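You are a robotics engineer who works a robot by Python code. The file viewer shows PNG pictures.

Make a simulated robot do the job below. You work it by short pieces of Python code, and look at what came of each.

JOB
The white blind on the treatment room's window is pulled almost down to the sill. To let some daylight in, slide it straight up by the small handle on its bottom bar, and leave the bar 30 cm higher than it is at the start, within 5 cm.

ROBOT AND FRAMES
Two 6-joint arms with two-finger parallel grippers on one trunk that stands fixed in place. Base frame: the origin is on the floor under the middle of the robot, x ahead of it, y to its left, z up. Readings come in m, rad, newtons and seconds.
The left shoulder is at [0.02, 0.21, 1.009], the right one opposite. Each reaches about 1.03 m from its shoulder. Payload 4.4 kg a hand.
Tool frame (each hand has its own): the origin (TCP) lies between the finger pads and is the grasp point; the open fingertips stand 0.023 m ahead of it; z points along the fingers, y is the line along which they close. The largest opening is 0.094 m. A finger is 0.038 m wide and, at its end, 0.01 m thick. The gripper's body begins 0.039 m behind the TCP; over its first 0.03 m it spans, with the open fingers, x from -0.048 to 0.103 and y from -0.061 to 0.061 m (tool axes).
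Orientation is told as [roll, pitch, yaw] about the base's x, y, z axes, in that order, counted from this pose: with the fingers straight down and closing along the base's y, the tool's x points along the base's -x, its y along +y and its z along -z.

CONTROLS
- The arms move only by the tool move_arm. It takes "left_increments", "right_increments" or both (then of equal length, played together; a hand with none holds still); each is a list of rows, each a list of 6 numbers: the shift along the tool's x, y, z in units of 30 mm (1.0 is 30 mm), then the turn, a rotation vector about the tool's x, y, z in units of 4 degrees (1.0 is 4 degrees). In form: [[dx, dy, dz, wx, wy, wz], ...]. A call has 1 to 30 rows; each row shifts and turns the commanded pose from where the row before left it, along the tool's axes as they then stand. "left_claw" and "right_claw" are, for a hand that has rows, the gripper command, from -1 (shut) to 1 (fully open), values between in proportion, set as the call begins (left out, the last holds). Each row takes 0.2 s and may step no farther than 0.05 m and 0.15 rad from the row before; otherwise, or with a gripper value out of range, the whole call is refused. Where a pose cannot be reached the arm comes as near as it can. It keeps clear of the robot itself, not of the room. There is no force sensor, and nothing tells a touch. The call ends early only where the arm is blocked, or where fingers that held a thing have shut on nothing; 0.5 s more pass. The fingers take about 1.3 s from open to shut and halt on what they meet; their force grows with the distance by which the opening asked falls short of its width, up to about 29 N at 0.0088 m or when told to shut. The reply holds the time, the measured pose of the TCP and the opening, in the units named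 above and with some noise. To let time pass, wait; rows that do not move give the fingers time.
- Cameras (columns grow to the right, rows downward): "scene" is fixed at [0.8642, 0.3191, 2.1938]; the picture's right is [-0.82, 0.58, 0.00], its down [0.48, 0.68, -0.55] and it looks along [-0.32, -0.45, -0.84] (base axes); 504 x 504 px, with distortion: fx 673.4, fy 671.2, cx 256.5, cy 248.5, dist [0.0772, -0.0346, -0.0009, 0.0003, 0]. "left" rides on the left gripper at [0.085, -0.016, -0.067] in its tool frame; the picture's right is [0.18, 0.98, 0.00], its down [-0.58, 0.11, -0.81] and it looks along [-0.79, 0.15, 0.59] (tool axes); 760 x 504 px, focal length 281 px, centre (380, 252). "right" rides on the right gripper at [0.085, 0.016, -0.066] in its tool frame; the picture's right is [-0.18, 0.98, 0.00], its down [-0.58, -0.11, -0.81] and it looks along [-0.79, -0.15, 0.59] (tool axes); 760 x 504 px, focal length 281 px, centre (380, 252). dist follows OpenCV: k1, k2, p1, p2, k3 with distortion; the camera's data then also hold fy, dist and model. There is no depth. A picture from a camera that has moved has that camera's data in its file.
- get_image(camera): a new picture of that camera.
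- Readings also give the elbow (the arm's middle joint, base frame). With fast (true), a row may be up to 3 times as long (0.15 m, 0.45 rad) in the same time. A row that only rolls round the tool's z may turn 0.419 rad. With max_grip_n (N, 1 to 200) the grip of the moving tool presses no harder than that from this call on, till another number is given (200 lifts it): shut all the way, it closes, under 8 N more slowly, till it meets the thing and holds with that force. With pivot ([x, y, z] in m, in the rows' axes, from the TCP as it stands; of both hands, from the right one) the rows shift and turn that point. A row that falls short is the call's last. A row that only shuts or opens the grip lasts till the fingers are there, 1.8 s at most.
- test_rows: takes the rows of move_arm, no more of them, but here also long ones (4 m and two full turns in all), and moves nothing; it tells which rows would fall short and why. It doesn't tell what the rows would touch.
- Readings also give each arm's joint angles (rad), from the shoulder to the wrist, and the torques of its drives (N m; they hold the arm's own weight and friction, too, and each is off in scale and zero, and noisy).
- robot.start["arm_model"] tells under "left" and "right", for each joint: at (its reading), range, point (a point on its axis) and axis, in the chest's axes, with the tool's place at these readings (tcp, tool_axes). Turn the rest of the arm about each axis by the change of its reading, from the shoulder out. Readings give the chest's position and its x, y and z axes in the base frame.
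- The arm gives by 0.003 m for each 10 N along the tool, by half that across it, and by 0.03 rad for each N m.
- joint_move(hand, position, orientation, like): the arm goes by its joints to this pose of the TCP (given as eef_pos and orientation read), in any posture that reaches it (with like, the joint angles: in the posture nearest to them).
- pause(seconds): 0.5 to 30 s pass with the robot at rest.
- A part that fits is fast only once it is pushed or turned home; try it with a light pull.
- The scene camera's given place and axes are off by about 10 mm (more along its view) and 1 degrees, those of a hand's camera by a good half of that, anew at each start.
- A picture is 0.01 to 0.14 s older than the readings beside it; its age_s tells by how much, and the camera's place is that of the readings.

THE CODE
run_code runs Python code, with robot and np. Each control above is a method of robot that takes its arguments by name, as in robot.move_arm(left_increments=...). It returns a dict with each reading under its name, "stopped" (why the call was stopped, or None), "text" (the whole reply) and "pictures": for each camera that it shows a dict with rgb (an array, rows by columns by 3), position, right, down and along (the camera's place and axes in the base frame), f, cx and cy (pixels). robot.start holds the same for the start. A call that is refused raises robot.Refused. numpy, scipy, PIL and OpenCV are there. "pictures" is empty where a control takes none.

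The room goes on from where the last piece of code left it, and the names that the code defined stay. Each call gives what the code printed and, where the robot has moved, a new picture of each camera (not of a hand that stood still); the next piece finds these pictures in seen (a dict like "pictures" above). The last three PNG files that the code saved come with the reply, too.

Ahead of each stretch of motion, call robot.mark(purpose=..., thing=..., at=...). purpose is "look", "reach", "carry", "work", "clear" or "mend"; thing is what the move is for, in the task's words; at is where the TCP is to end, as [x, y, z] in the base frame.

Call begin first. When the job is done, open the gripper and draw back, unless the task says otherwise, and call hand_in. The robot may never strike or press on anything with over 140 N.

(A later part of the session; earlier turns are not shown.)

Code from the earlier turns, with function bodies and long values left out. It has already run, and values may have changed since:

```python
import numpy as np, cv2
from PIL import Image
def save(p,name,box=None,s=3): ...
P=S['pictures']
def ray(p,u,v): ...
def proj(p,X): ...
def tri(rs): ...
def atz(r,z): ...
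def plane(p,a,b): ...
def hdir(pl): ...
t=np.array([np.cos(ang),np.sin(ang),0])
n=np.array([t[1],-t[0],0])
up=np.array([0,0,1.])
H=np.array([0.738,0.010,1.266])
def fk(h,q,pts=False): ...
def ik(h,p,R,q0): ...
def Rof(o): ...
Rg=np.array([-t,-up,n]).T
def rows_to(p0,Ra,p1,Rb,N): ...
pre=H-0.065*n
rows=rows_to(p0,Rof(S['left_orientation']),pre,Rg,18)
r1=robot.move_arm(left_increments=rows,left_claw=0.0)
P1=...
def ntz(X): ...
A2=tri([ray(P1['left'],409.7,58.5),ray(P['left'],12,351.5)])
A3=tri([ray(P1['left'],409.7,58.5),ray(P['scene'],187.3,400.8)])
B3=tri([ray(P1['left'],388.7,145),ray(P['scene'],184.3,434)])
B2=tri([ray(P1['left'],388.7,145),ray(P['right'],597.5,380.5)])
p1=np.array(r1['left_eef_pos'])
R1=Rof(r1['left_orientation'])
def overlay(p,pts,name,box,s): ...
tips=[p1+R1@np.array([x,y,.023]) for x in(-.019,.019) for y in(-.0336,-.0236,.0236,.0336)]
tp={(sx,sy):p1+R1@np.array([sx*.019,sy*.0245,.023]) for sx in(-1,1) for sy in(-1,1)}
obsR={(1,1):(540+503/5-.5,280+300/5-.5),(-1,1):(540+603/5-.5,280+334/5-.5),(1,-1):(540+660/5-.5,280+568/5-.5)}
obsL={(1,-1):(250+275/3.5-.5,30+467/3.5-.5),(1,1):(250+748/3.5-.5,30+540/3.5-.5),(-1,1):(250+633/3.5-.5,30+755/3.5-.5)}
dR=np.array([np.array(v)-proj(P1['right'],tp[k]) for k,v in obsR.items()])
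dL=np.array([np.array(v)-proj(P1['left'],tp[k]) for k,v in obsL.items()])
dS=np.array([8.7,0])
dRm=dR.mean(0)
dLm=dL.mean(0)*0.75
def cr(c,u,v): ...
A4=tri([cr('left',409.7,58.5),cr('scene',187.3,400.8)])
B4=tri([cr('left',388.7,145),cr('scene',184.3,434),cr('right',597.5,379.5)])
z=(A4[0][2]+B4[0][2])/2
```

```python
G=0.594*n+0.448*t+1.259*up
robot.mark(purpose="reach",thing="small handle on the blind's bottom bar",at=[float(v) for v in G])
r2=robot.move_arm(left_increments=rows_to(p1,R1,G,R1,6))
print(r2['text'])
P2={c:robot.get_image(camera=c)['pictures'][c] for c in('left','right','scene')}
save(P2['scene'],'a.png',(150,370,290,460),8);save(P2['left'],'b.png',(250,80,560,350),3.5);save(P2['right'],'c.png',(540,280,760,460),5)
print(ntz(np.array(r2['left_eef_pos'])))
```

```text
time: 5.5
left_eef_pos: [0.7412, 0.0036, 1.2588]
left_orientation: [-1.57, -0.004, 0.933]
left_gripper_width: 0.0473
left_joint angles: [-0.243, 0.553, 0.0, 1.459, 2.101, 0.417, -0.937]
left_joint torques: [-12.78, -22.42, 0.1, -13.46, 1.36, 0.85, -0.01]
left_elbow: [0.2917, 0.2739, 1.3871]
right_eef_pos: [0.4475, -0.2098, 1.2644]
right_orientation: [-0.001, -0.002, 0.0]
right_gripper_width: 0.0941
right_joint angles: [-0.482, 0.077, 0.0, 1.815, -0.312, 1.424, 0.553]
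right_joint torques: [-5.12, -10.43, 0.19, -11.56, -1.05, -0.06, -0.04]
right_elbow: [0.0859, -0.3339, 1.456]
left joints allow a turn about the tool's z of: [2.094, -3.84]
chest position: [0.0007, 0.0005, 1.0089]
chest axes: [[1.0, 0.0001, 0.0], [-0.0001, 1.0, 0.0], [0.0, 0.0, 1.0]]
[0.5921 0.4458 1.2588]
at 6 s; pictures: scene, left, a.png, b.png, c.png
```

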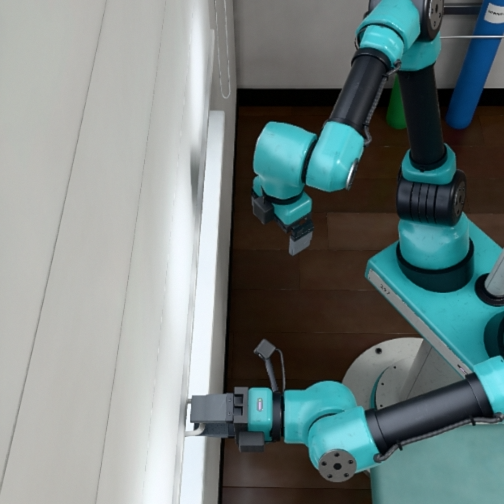

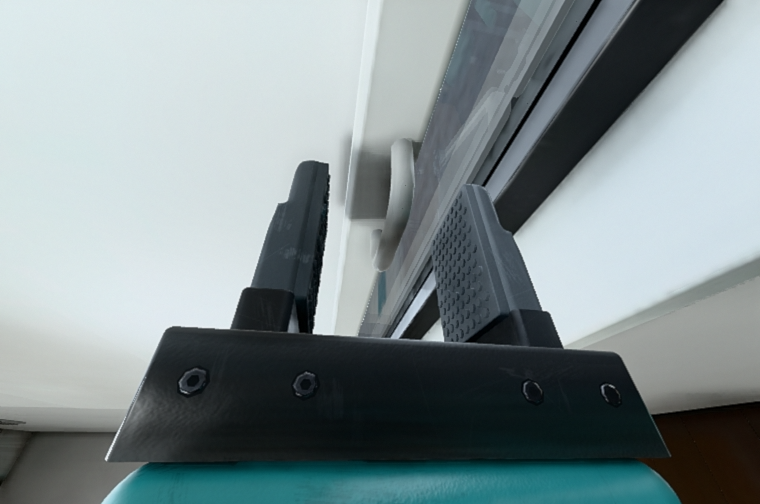

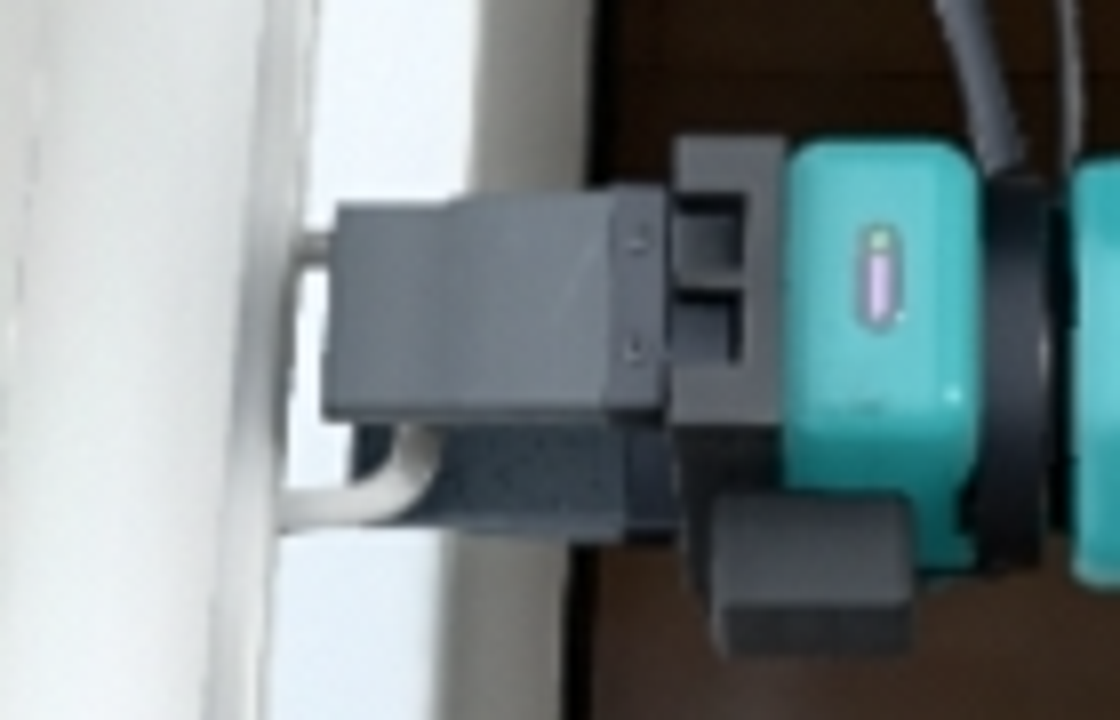

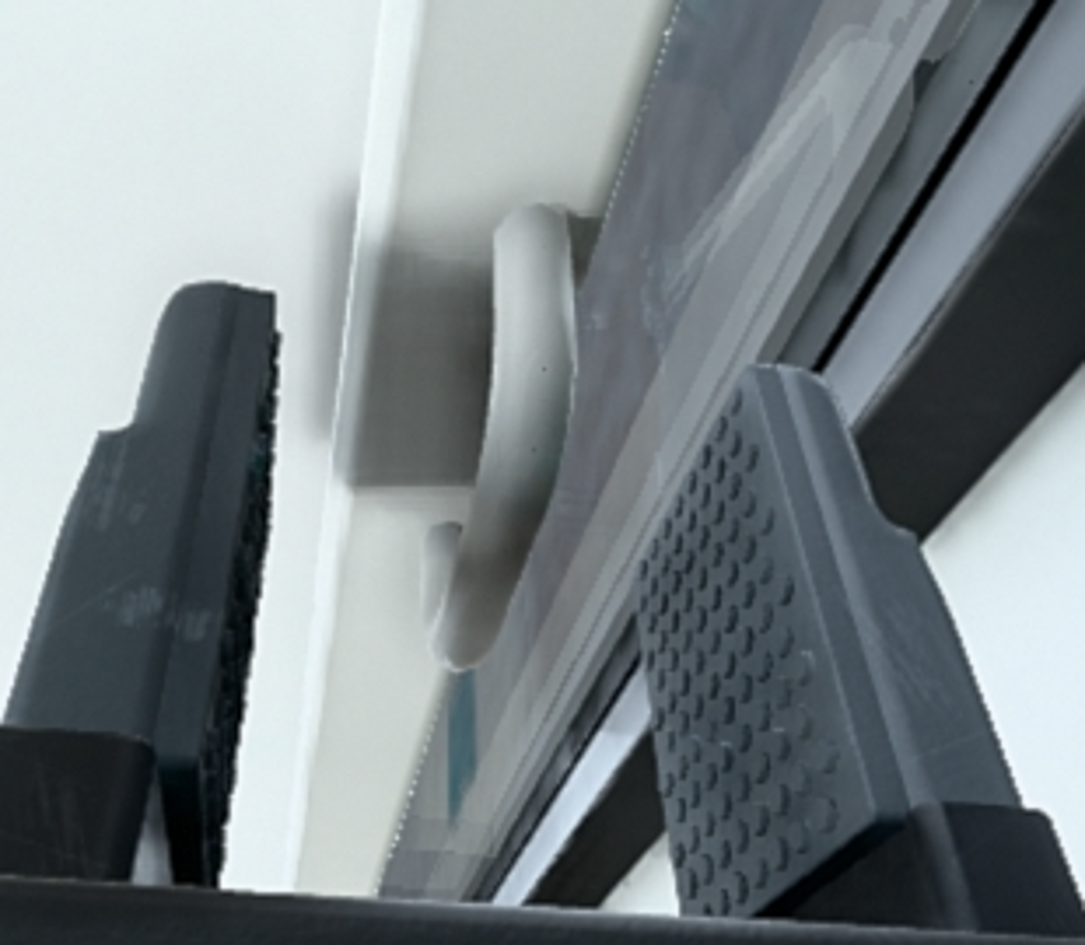

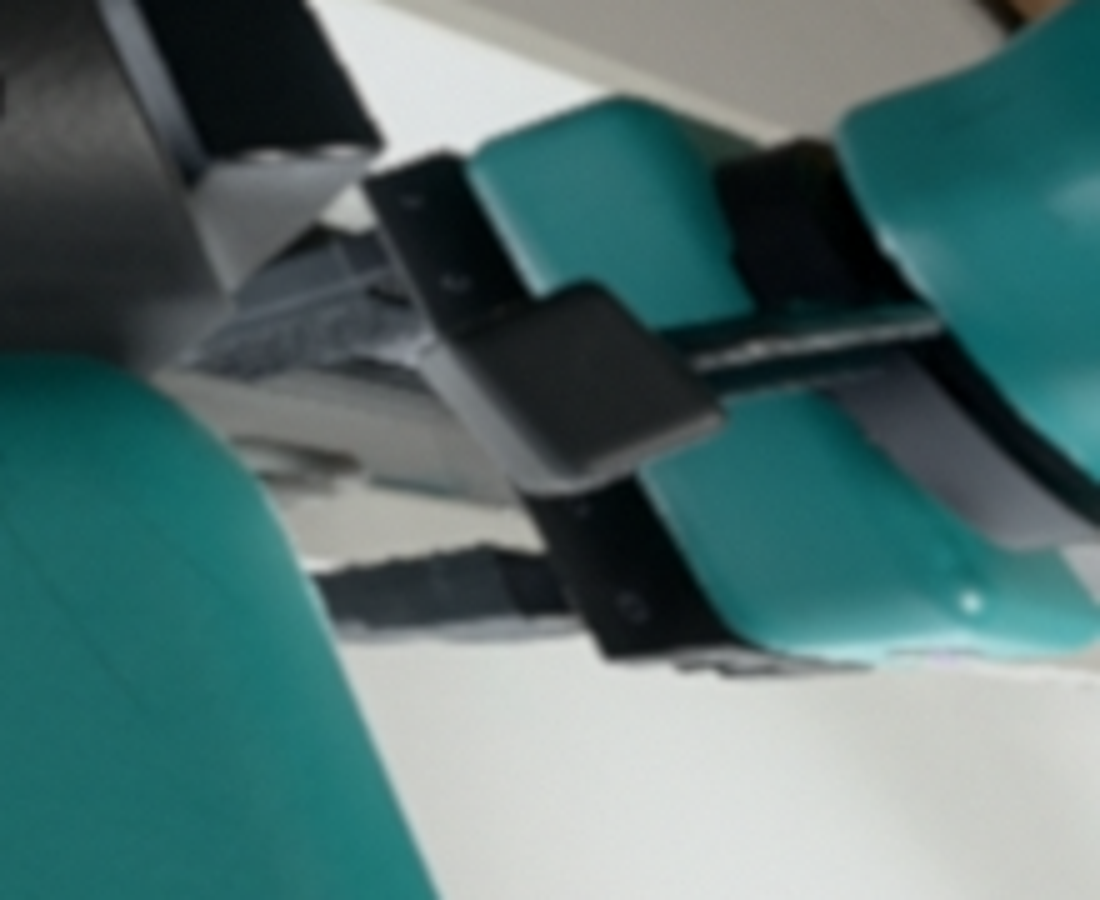

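```python
r3=robot.move_arm(left_increments=[[0,0,0,0,0,0]],left_claw=-1)
print(r3['text'])
P3={c:robot.get_image(camera=c)['pictures'][c] for c in('left','scene')}
save(P3['scene'],'a.png',(150,370,290,460),8);save(P3['left'],'b.png',(250,80,560,350),3.5)
```

```text
time: 6.5
left_eef_pos: [0.7424, 0.0027, 1.2573]
left_orientation: [-1.572, -0.002, 0.933]
left_gripper_width: 0.008
left_joint angles: [-0.243, 0.553, 0.0, 1.463, 2.107, 0.421, -0.942]
left_joint torques: [-12.96, -21.99, 0.25, -13.87, 1.26, 0.78, -0.05]
left_elbow: [0.2901, 0.2758, 1.3839]
right_eef_pos: [0.4475, -0.2099, 1.2643]
right_orientation: [-0.001, -0.002, 0.0]
right_gripper_width: 0.0941
right_joint angles: [-0.482, 0.077, 0.0, 1.815, -0.312, 1.424, 0.553]
right_joint torques: [-5.4, -10.43, 0.07, -11.47, -1.13, 0.0, 0.0]
right_elbow: [0.0859, -0.3339, 1.456]
left joints allow a turn about the tool's z of: [2.094, -3.84]
chest position: [0.0007, 0.0005, 1.0089]
chest axes: [[1.0, 0.0, 0.0], [0.0, 1.0, 0.0], [0.0, 0.0, 1.0]]
at 7 s; pictures: scene, left, a.png, b.png
```

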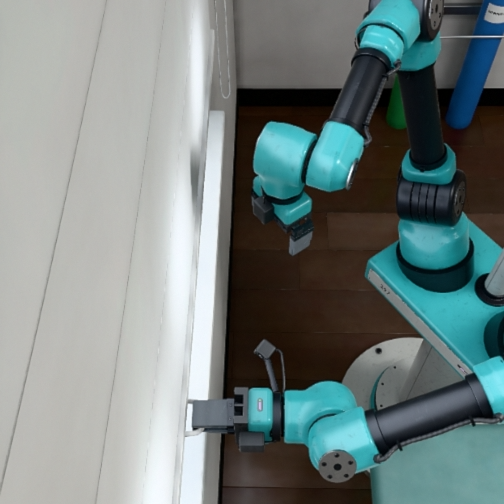

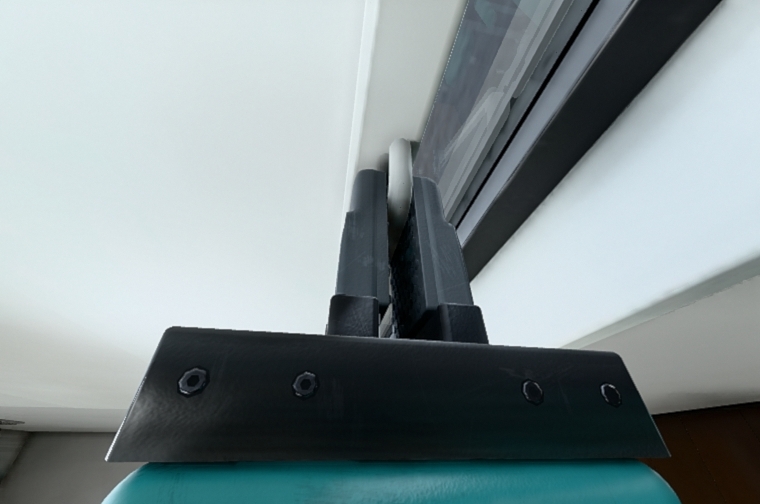

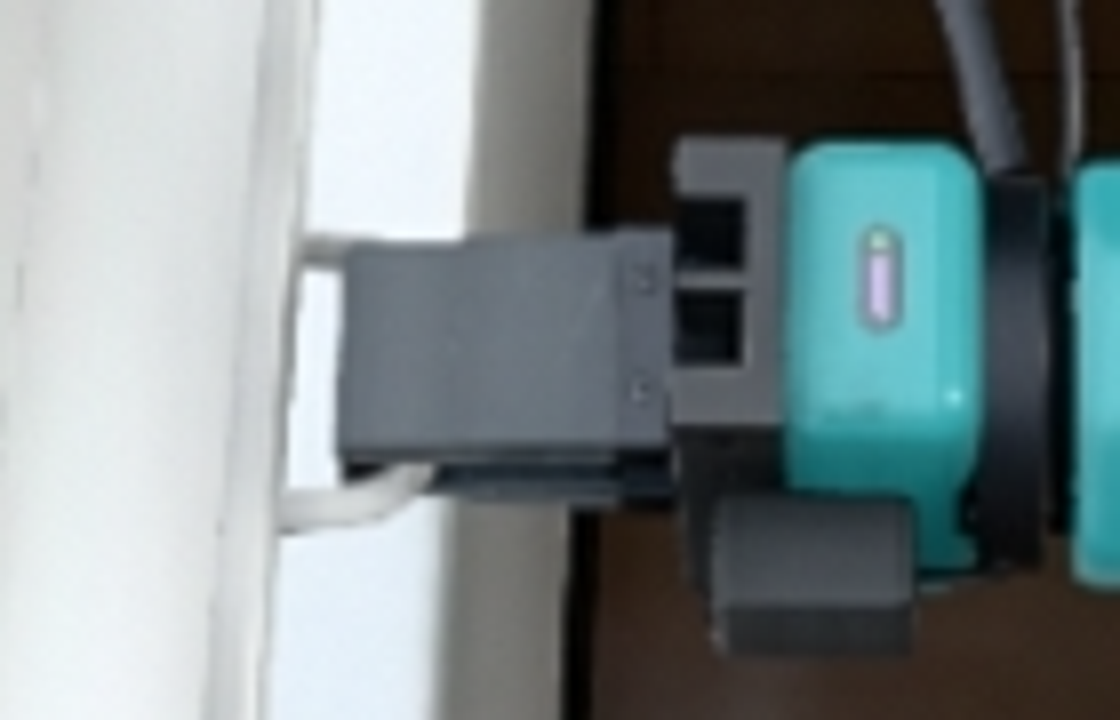

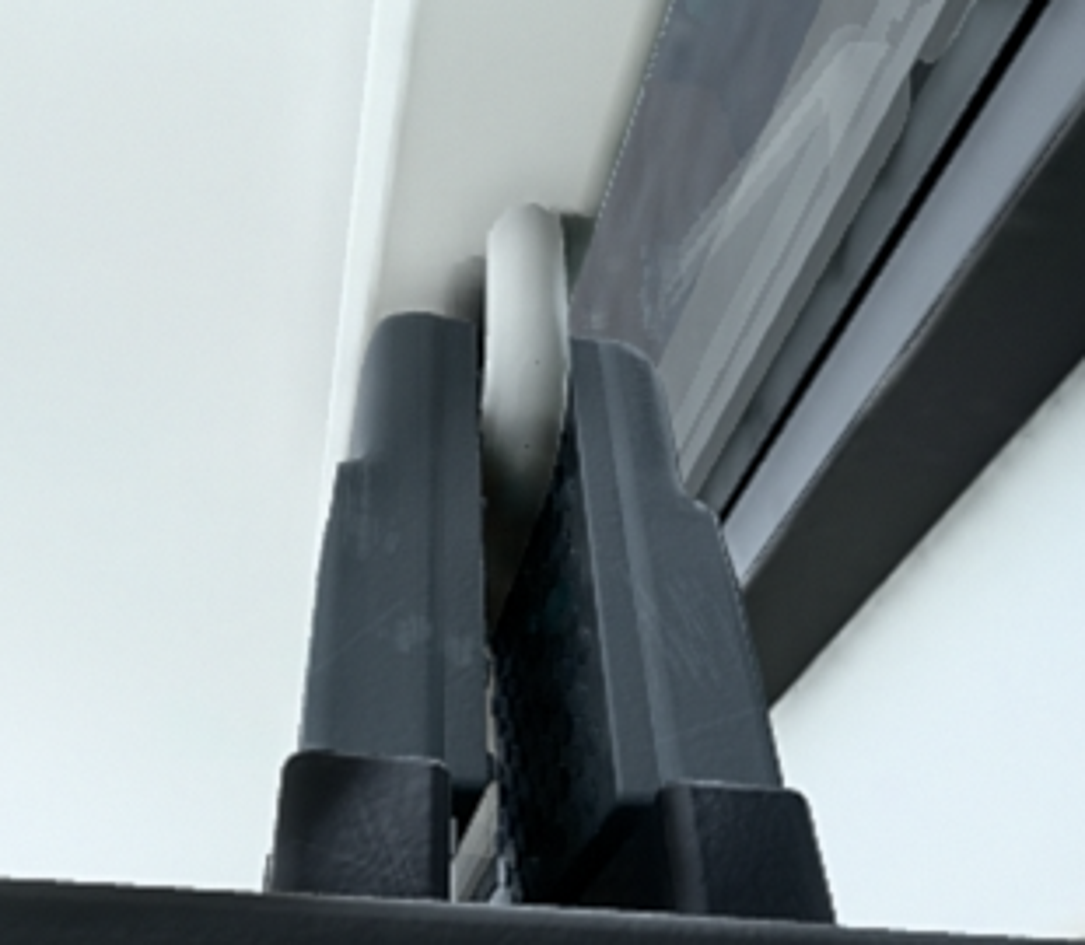

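```python
p3=np.array(r3['left_eef_pos']);T=p3+0.302*up
robot.mark(purpose="work",thing="white blind, by the small handle on its bottom bar",at=[float(v) for v in T])
r4=robot.move_arm(left_increments=rows_to(p3,Rg,T,Rg,28))
print(r4['stopped'],r4['text'])
P4={c:robot.get_image(camera=c)['pictures'][c] for c in('left','scene','right')}
save(P4['left'],'b.png',(250,80,560,350),3.5);save(P4['right'],'c.png',None,1.5)
print(np.array(r4['left_eef_pos'])-p3)
```

```text
None time: 12.4
left_eef_pos: [0.7426, 0.0036, 1.5609]
left_orientation: [-1.57, 0.001, 0.923]
left_gripper_width: 0.0081
left_joint angles: [-0.562, 0.576, 0.0, 0.764, 0.126, 0.442, 1.162]
left_joint torques: [-9.47, -20.44, 0.43, -13.51, -1.44, -1.64, 0.03]
left_elbow: [0.2675, 0.1937, 1.4074]
right_eef_pos: [0.4474, -0.2099, 1.2644]
right_orientation: [-0.001, -0.002, 0.0]
right_gripper_width: 0.0941
right_joint angles: [-0.482, 0.077, 0.0, 1.815, -0.312, 1.424, 0.553]
right_joint torques: [-5.39, -10.42, -0.02, -11.39, -1.08, -0.03, 0.0]
right_elbow: [0.0859, -0.3339, 1.456]
left joints allow a turn about the tool's z of: [4.189, -1.745]
chest position: [0.0006, 0.0005, 1.0089]
chest axes: [[1.0, 0.0, 0.0001], [0.0, 1.0, 0.0], [-0.0001, 0.0, 1.0]]
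[0.0002 0.0009 0.3036]
at 12 s; pictures: scene, left, b.png, c.png
```

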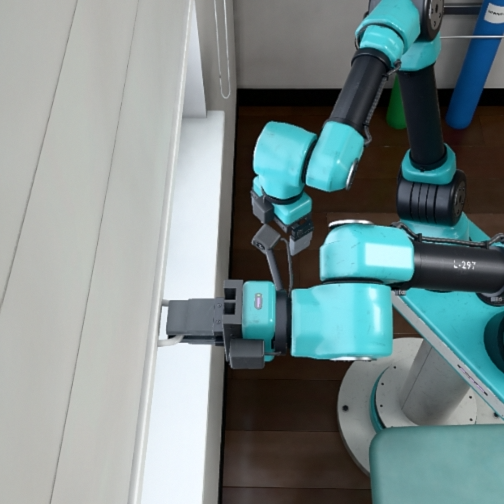

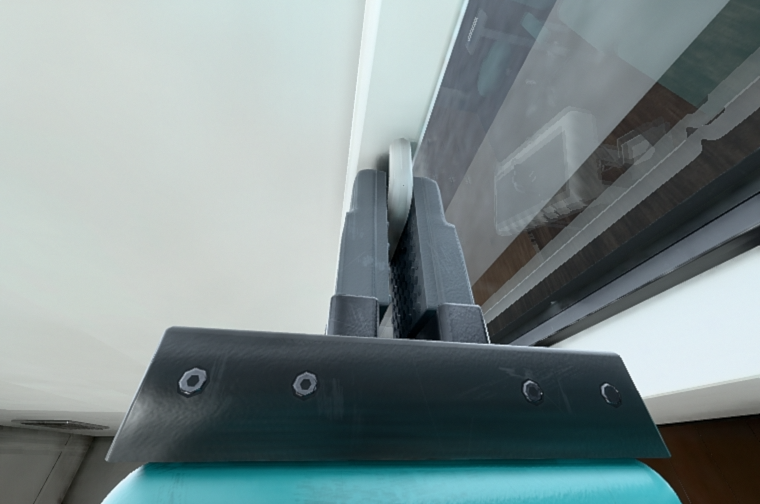

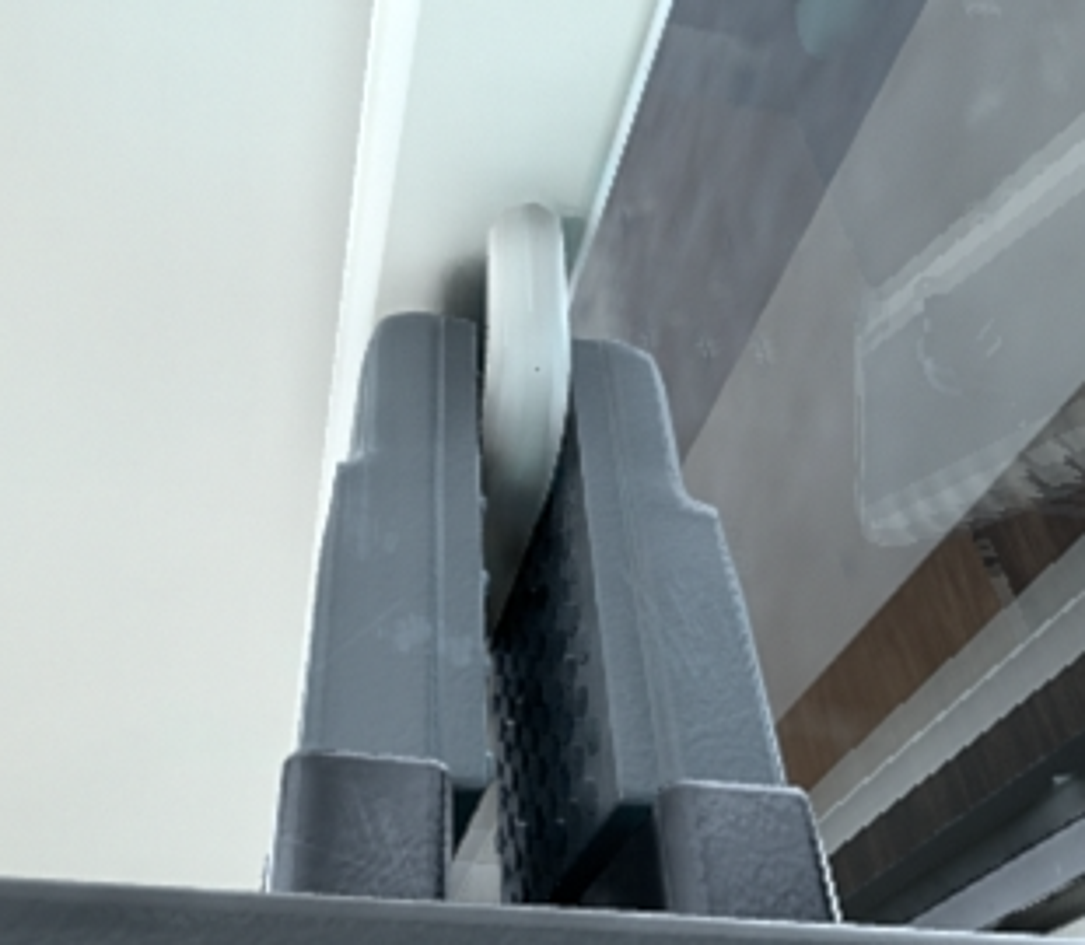

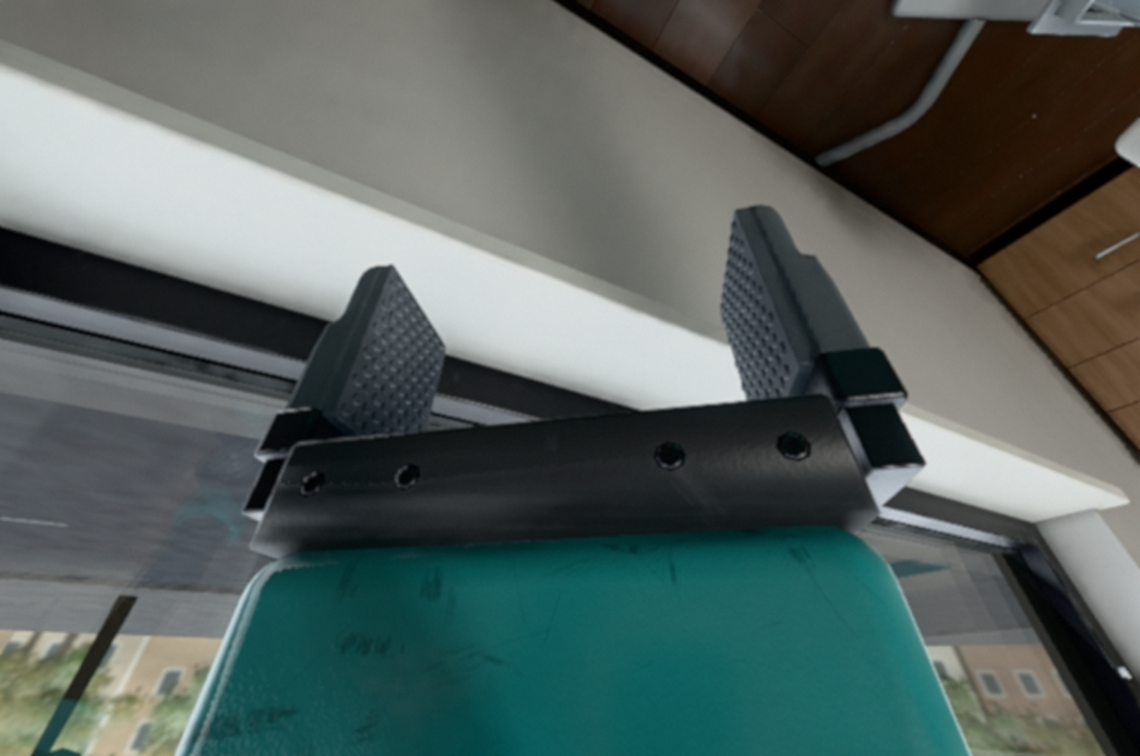

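```python
p4=np.array(r4['left_eef_pos']);E=p4-0.13*n
robot.mark(purpose="clear",thing="small handle on the blind's bottom bar",at=[float(v) for v in E])
r5=robot.move_arm(left_increments=[[0,0,0,0,0,0]]*2+rows_to(p4,Rg,E,Rg,8),left_claw=1)
print(r5['stopped'],r5['text'])
P5={c:robot.get_image(camera=c)['pictures'][c] for c in('left','scene')}
save(P4['scene'],'a.png',(130,270,250,370),8);save(P5['scene'],'b.png',(130,270,250,370),8)
for X in (A4[0],B4[0]):
    print([ (dz,(proj(P5['scene'],X+dz*up)+dS).round(1)) for dz in (0,.25,.3,.35)])
print(proj(P5['left'],A4[0]+.3*up)+dLm,proj(P5['left'],B4[0]+.3*up)+dLm)
```

```text
None time: 15.9
left_eef_pos: [0.639, 0.0811, 1.5601]
left_orientation: [-1.571, 0.001, 0.927]
left_gripper_width: 0.0935
left_joint angles: [-0.546, 0.241, 0.0, 1.222, 0.204, 0.321, 1.08]
left_joint torques: [-8.25, -12.83, 0.19, -13.89, -1.17, -1.09, 0.07]
left_elbow: [0.151, 0.2876, 1.4539]
right_eef_pos: [0.4474, -0.2099, 1.2643]
right_orientation: [-0.001, -0.002, 0.0]
right_gripper_width: 0.0941
right_joint angles: [-0.482, 0.077, 0.0, 1.815, -0.312, 1.424, 0.553]
right_joint torques: [-5.7, -10.61, 0.13, -11.22, -1.18, -0.02, 0.03]
right_elbow: [0.0859, -0.3339, 1.456]
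left joints allow a turn about the tool's z of: [4.014, -1.92]
chest position: [0.0007, 0.0005, 1.0089]
chest axes: [[1.0, -0.0001, 0.0], [0.0001, 1.0, 0.0], [0.0, 0.0, 1.0]]
[(0, array([186.6, 398.4])), (0.25, array([165.4, 318.7])), (0.3, array([159.6, 297.4])), (0.35, array([153.1, 273.4]))]
[(0, array([184.5, 432.3])), (0.25, array([161.8, 358.7])), (0.3, array([155.6, 338.7])), (0.35, array([148.6, 316.2]))]
[399.5694  31.7066] [381.3128 109.1673]
at 16 s; pictures: scene, left, a.png, b.png
```

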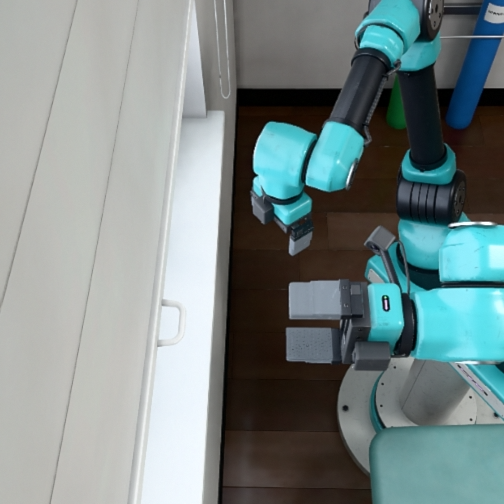

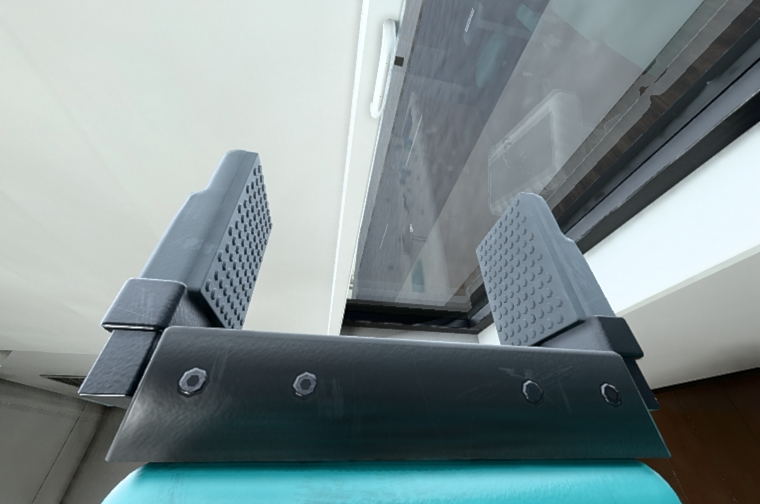

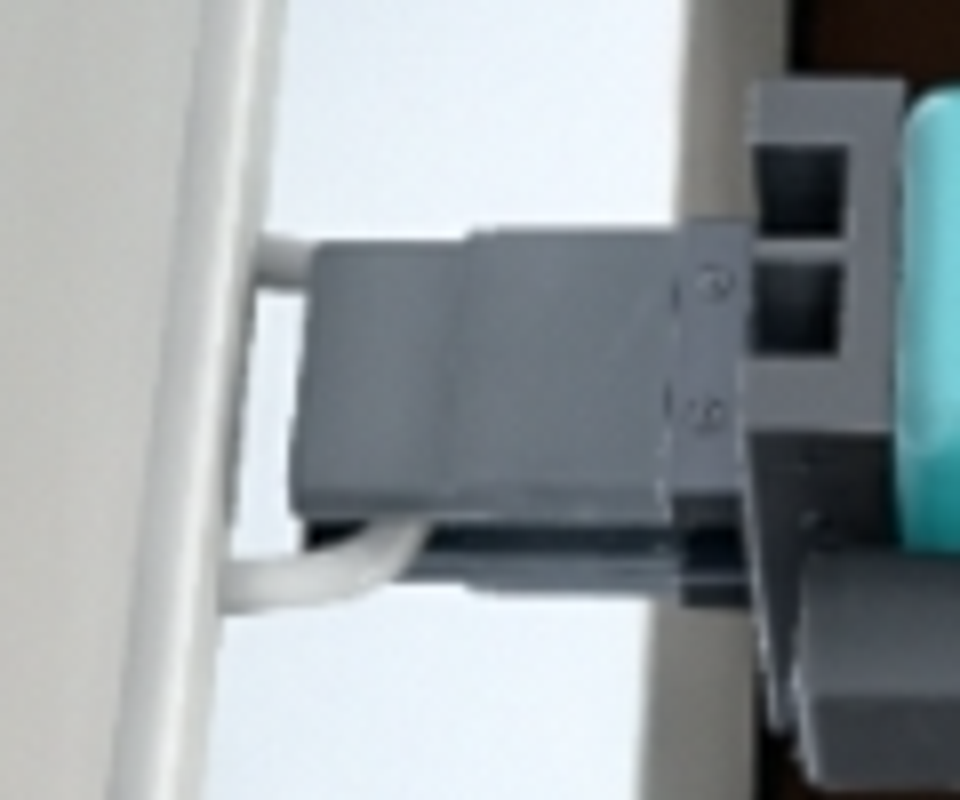

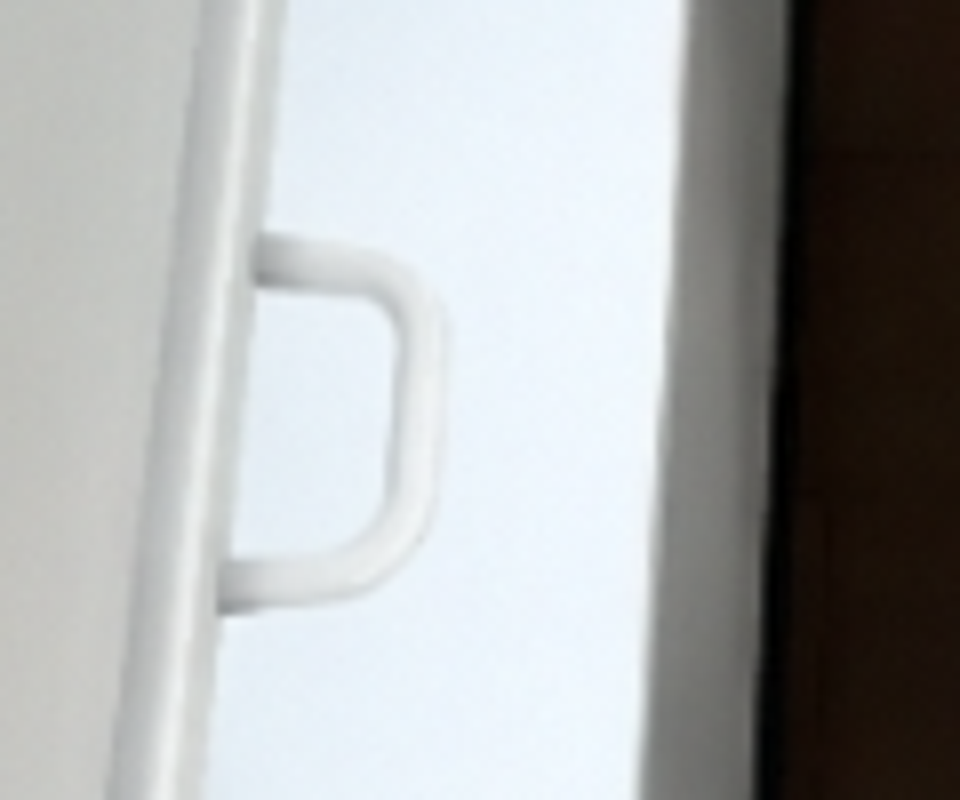

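Request:
hand_in()

```text
Handed in.
```

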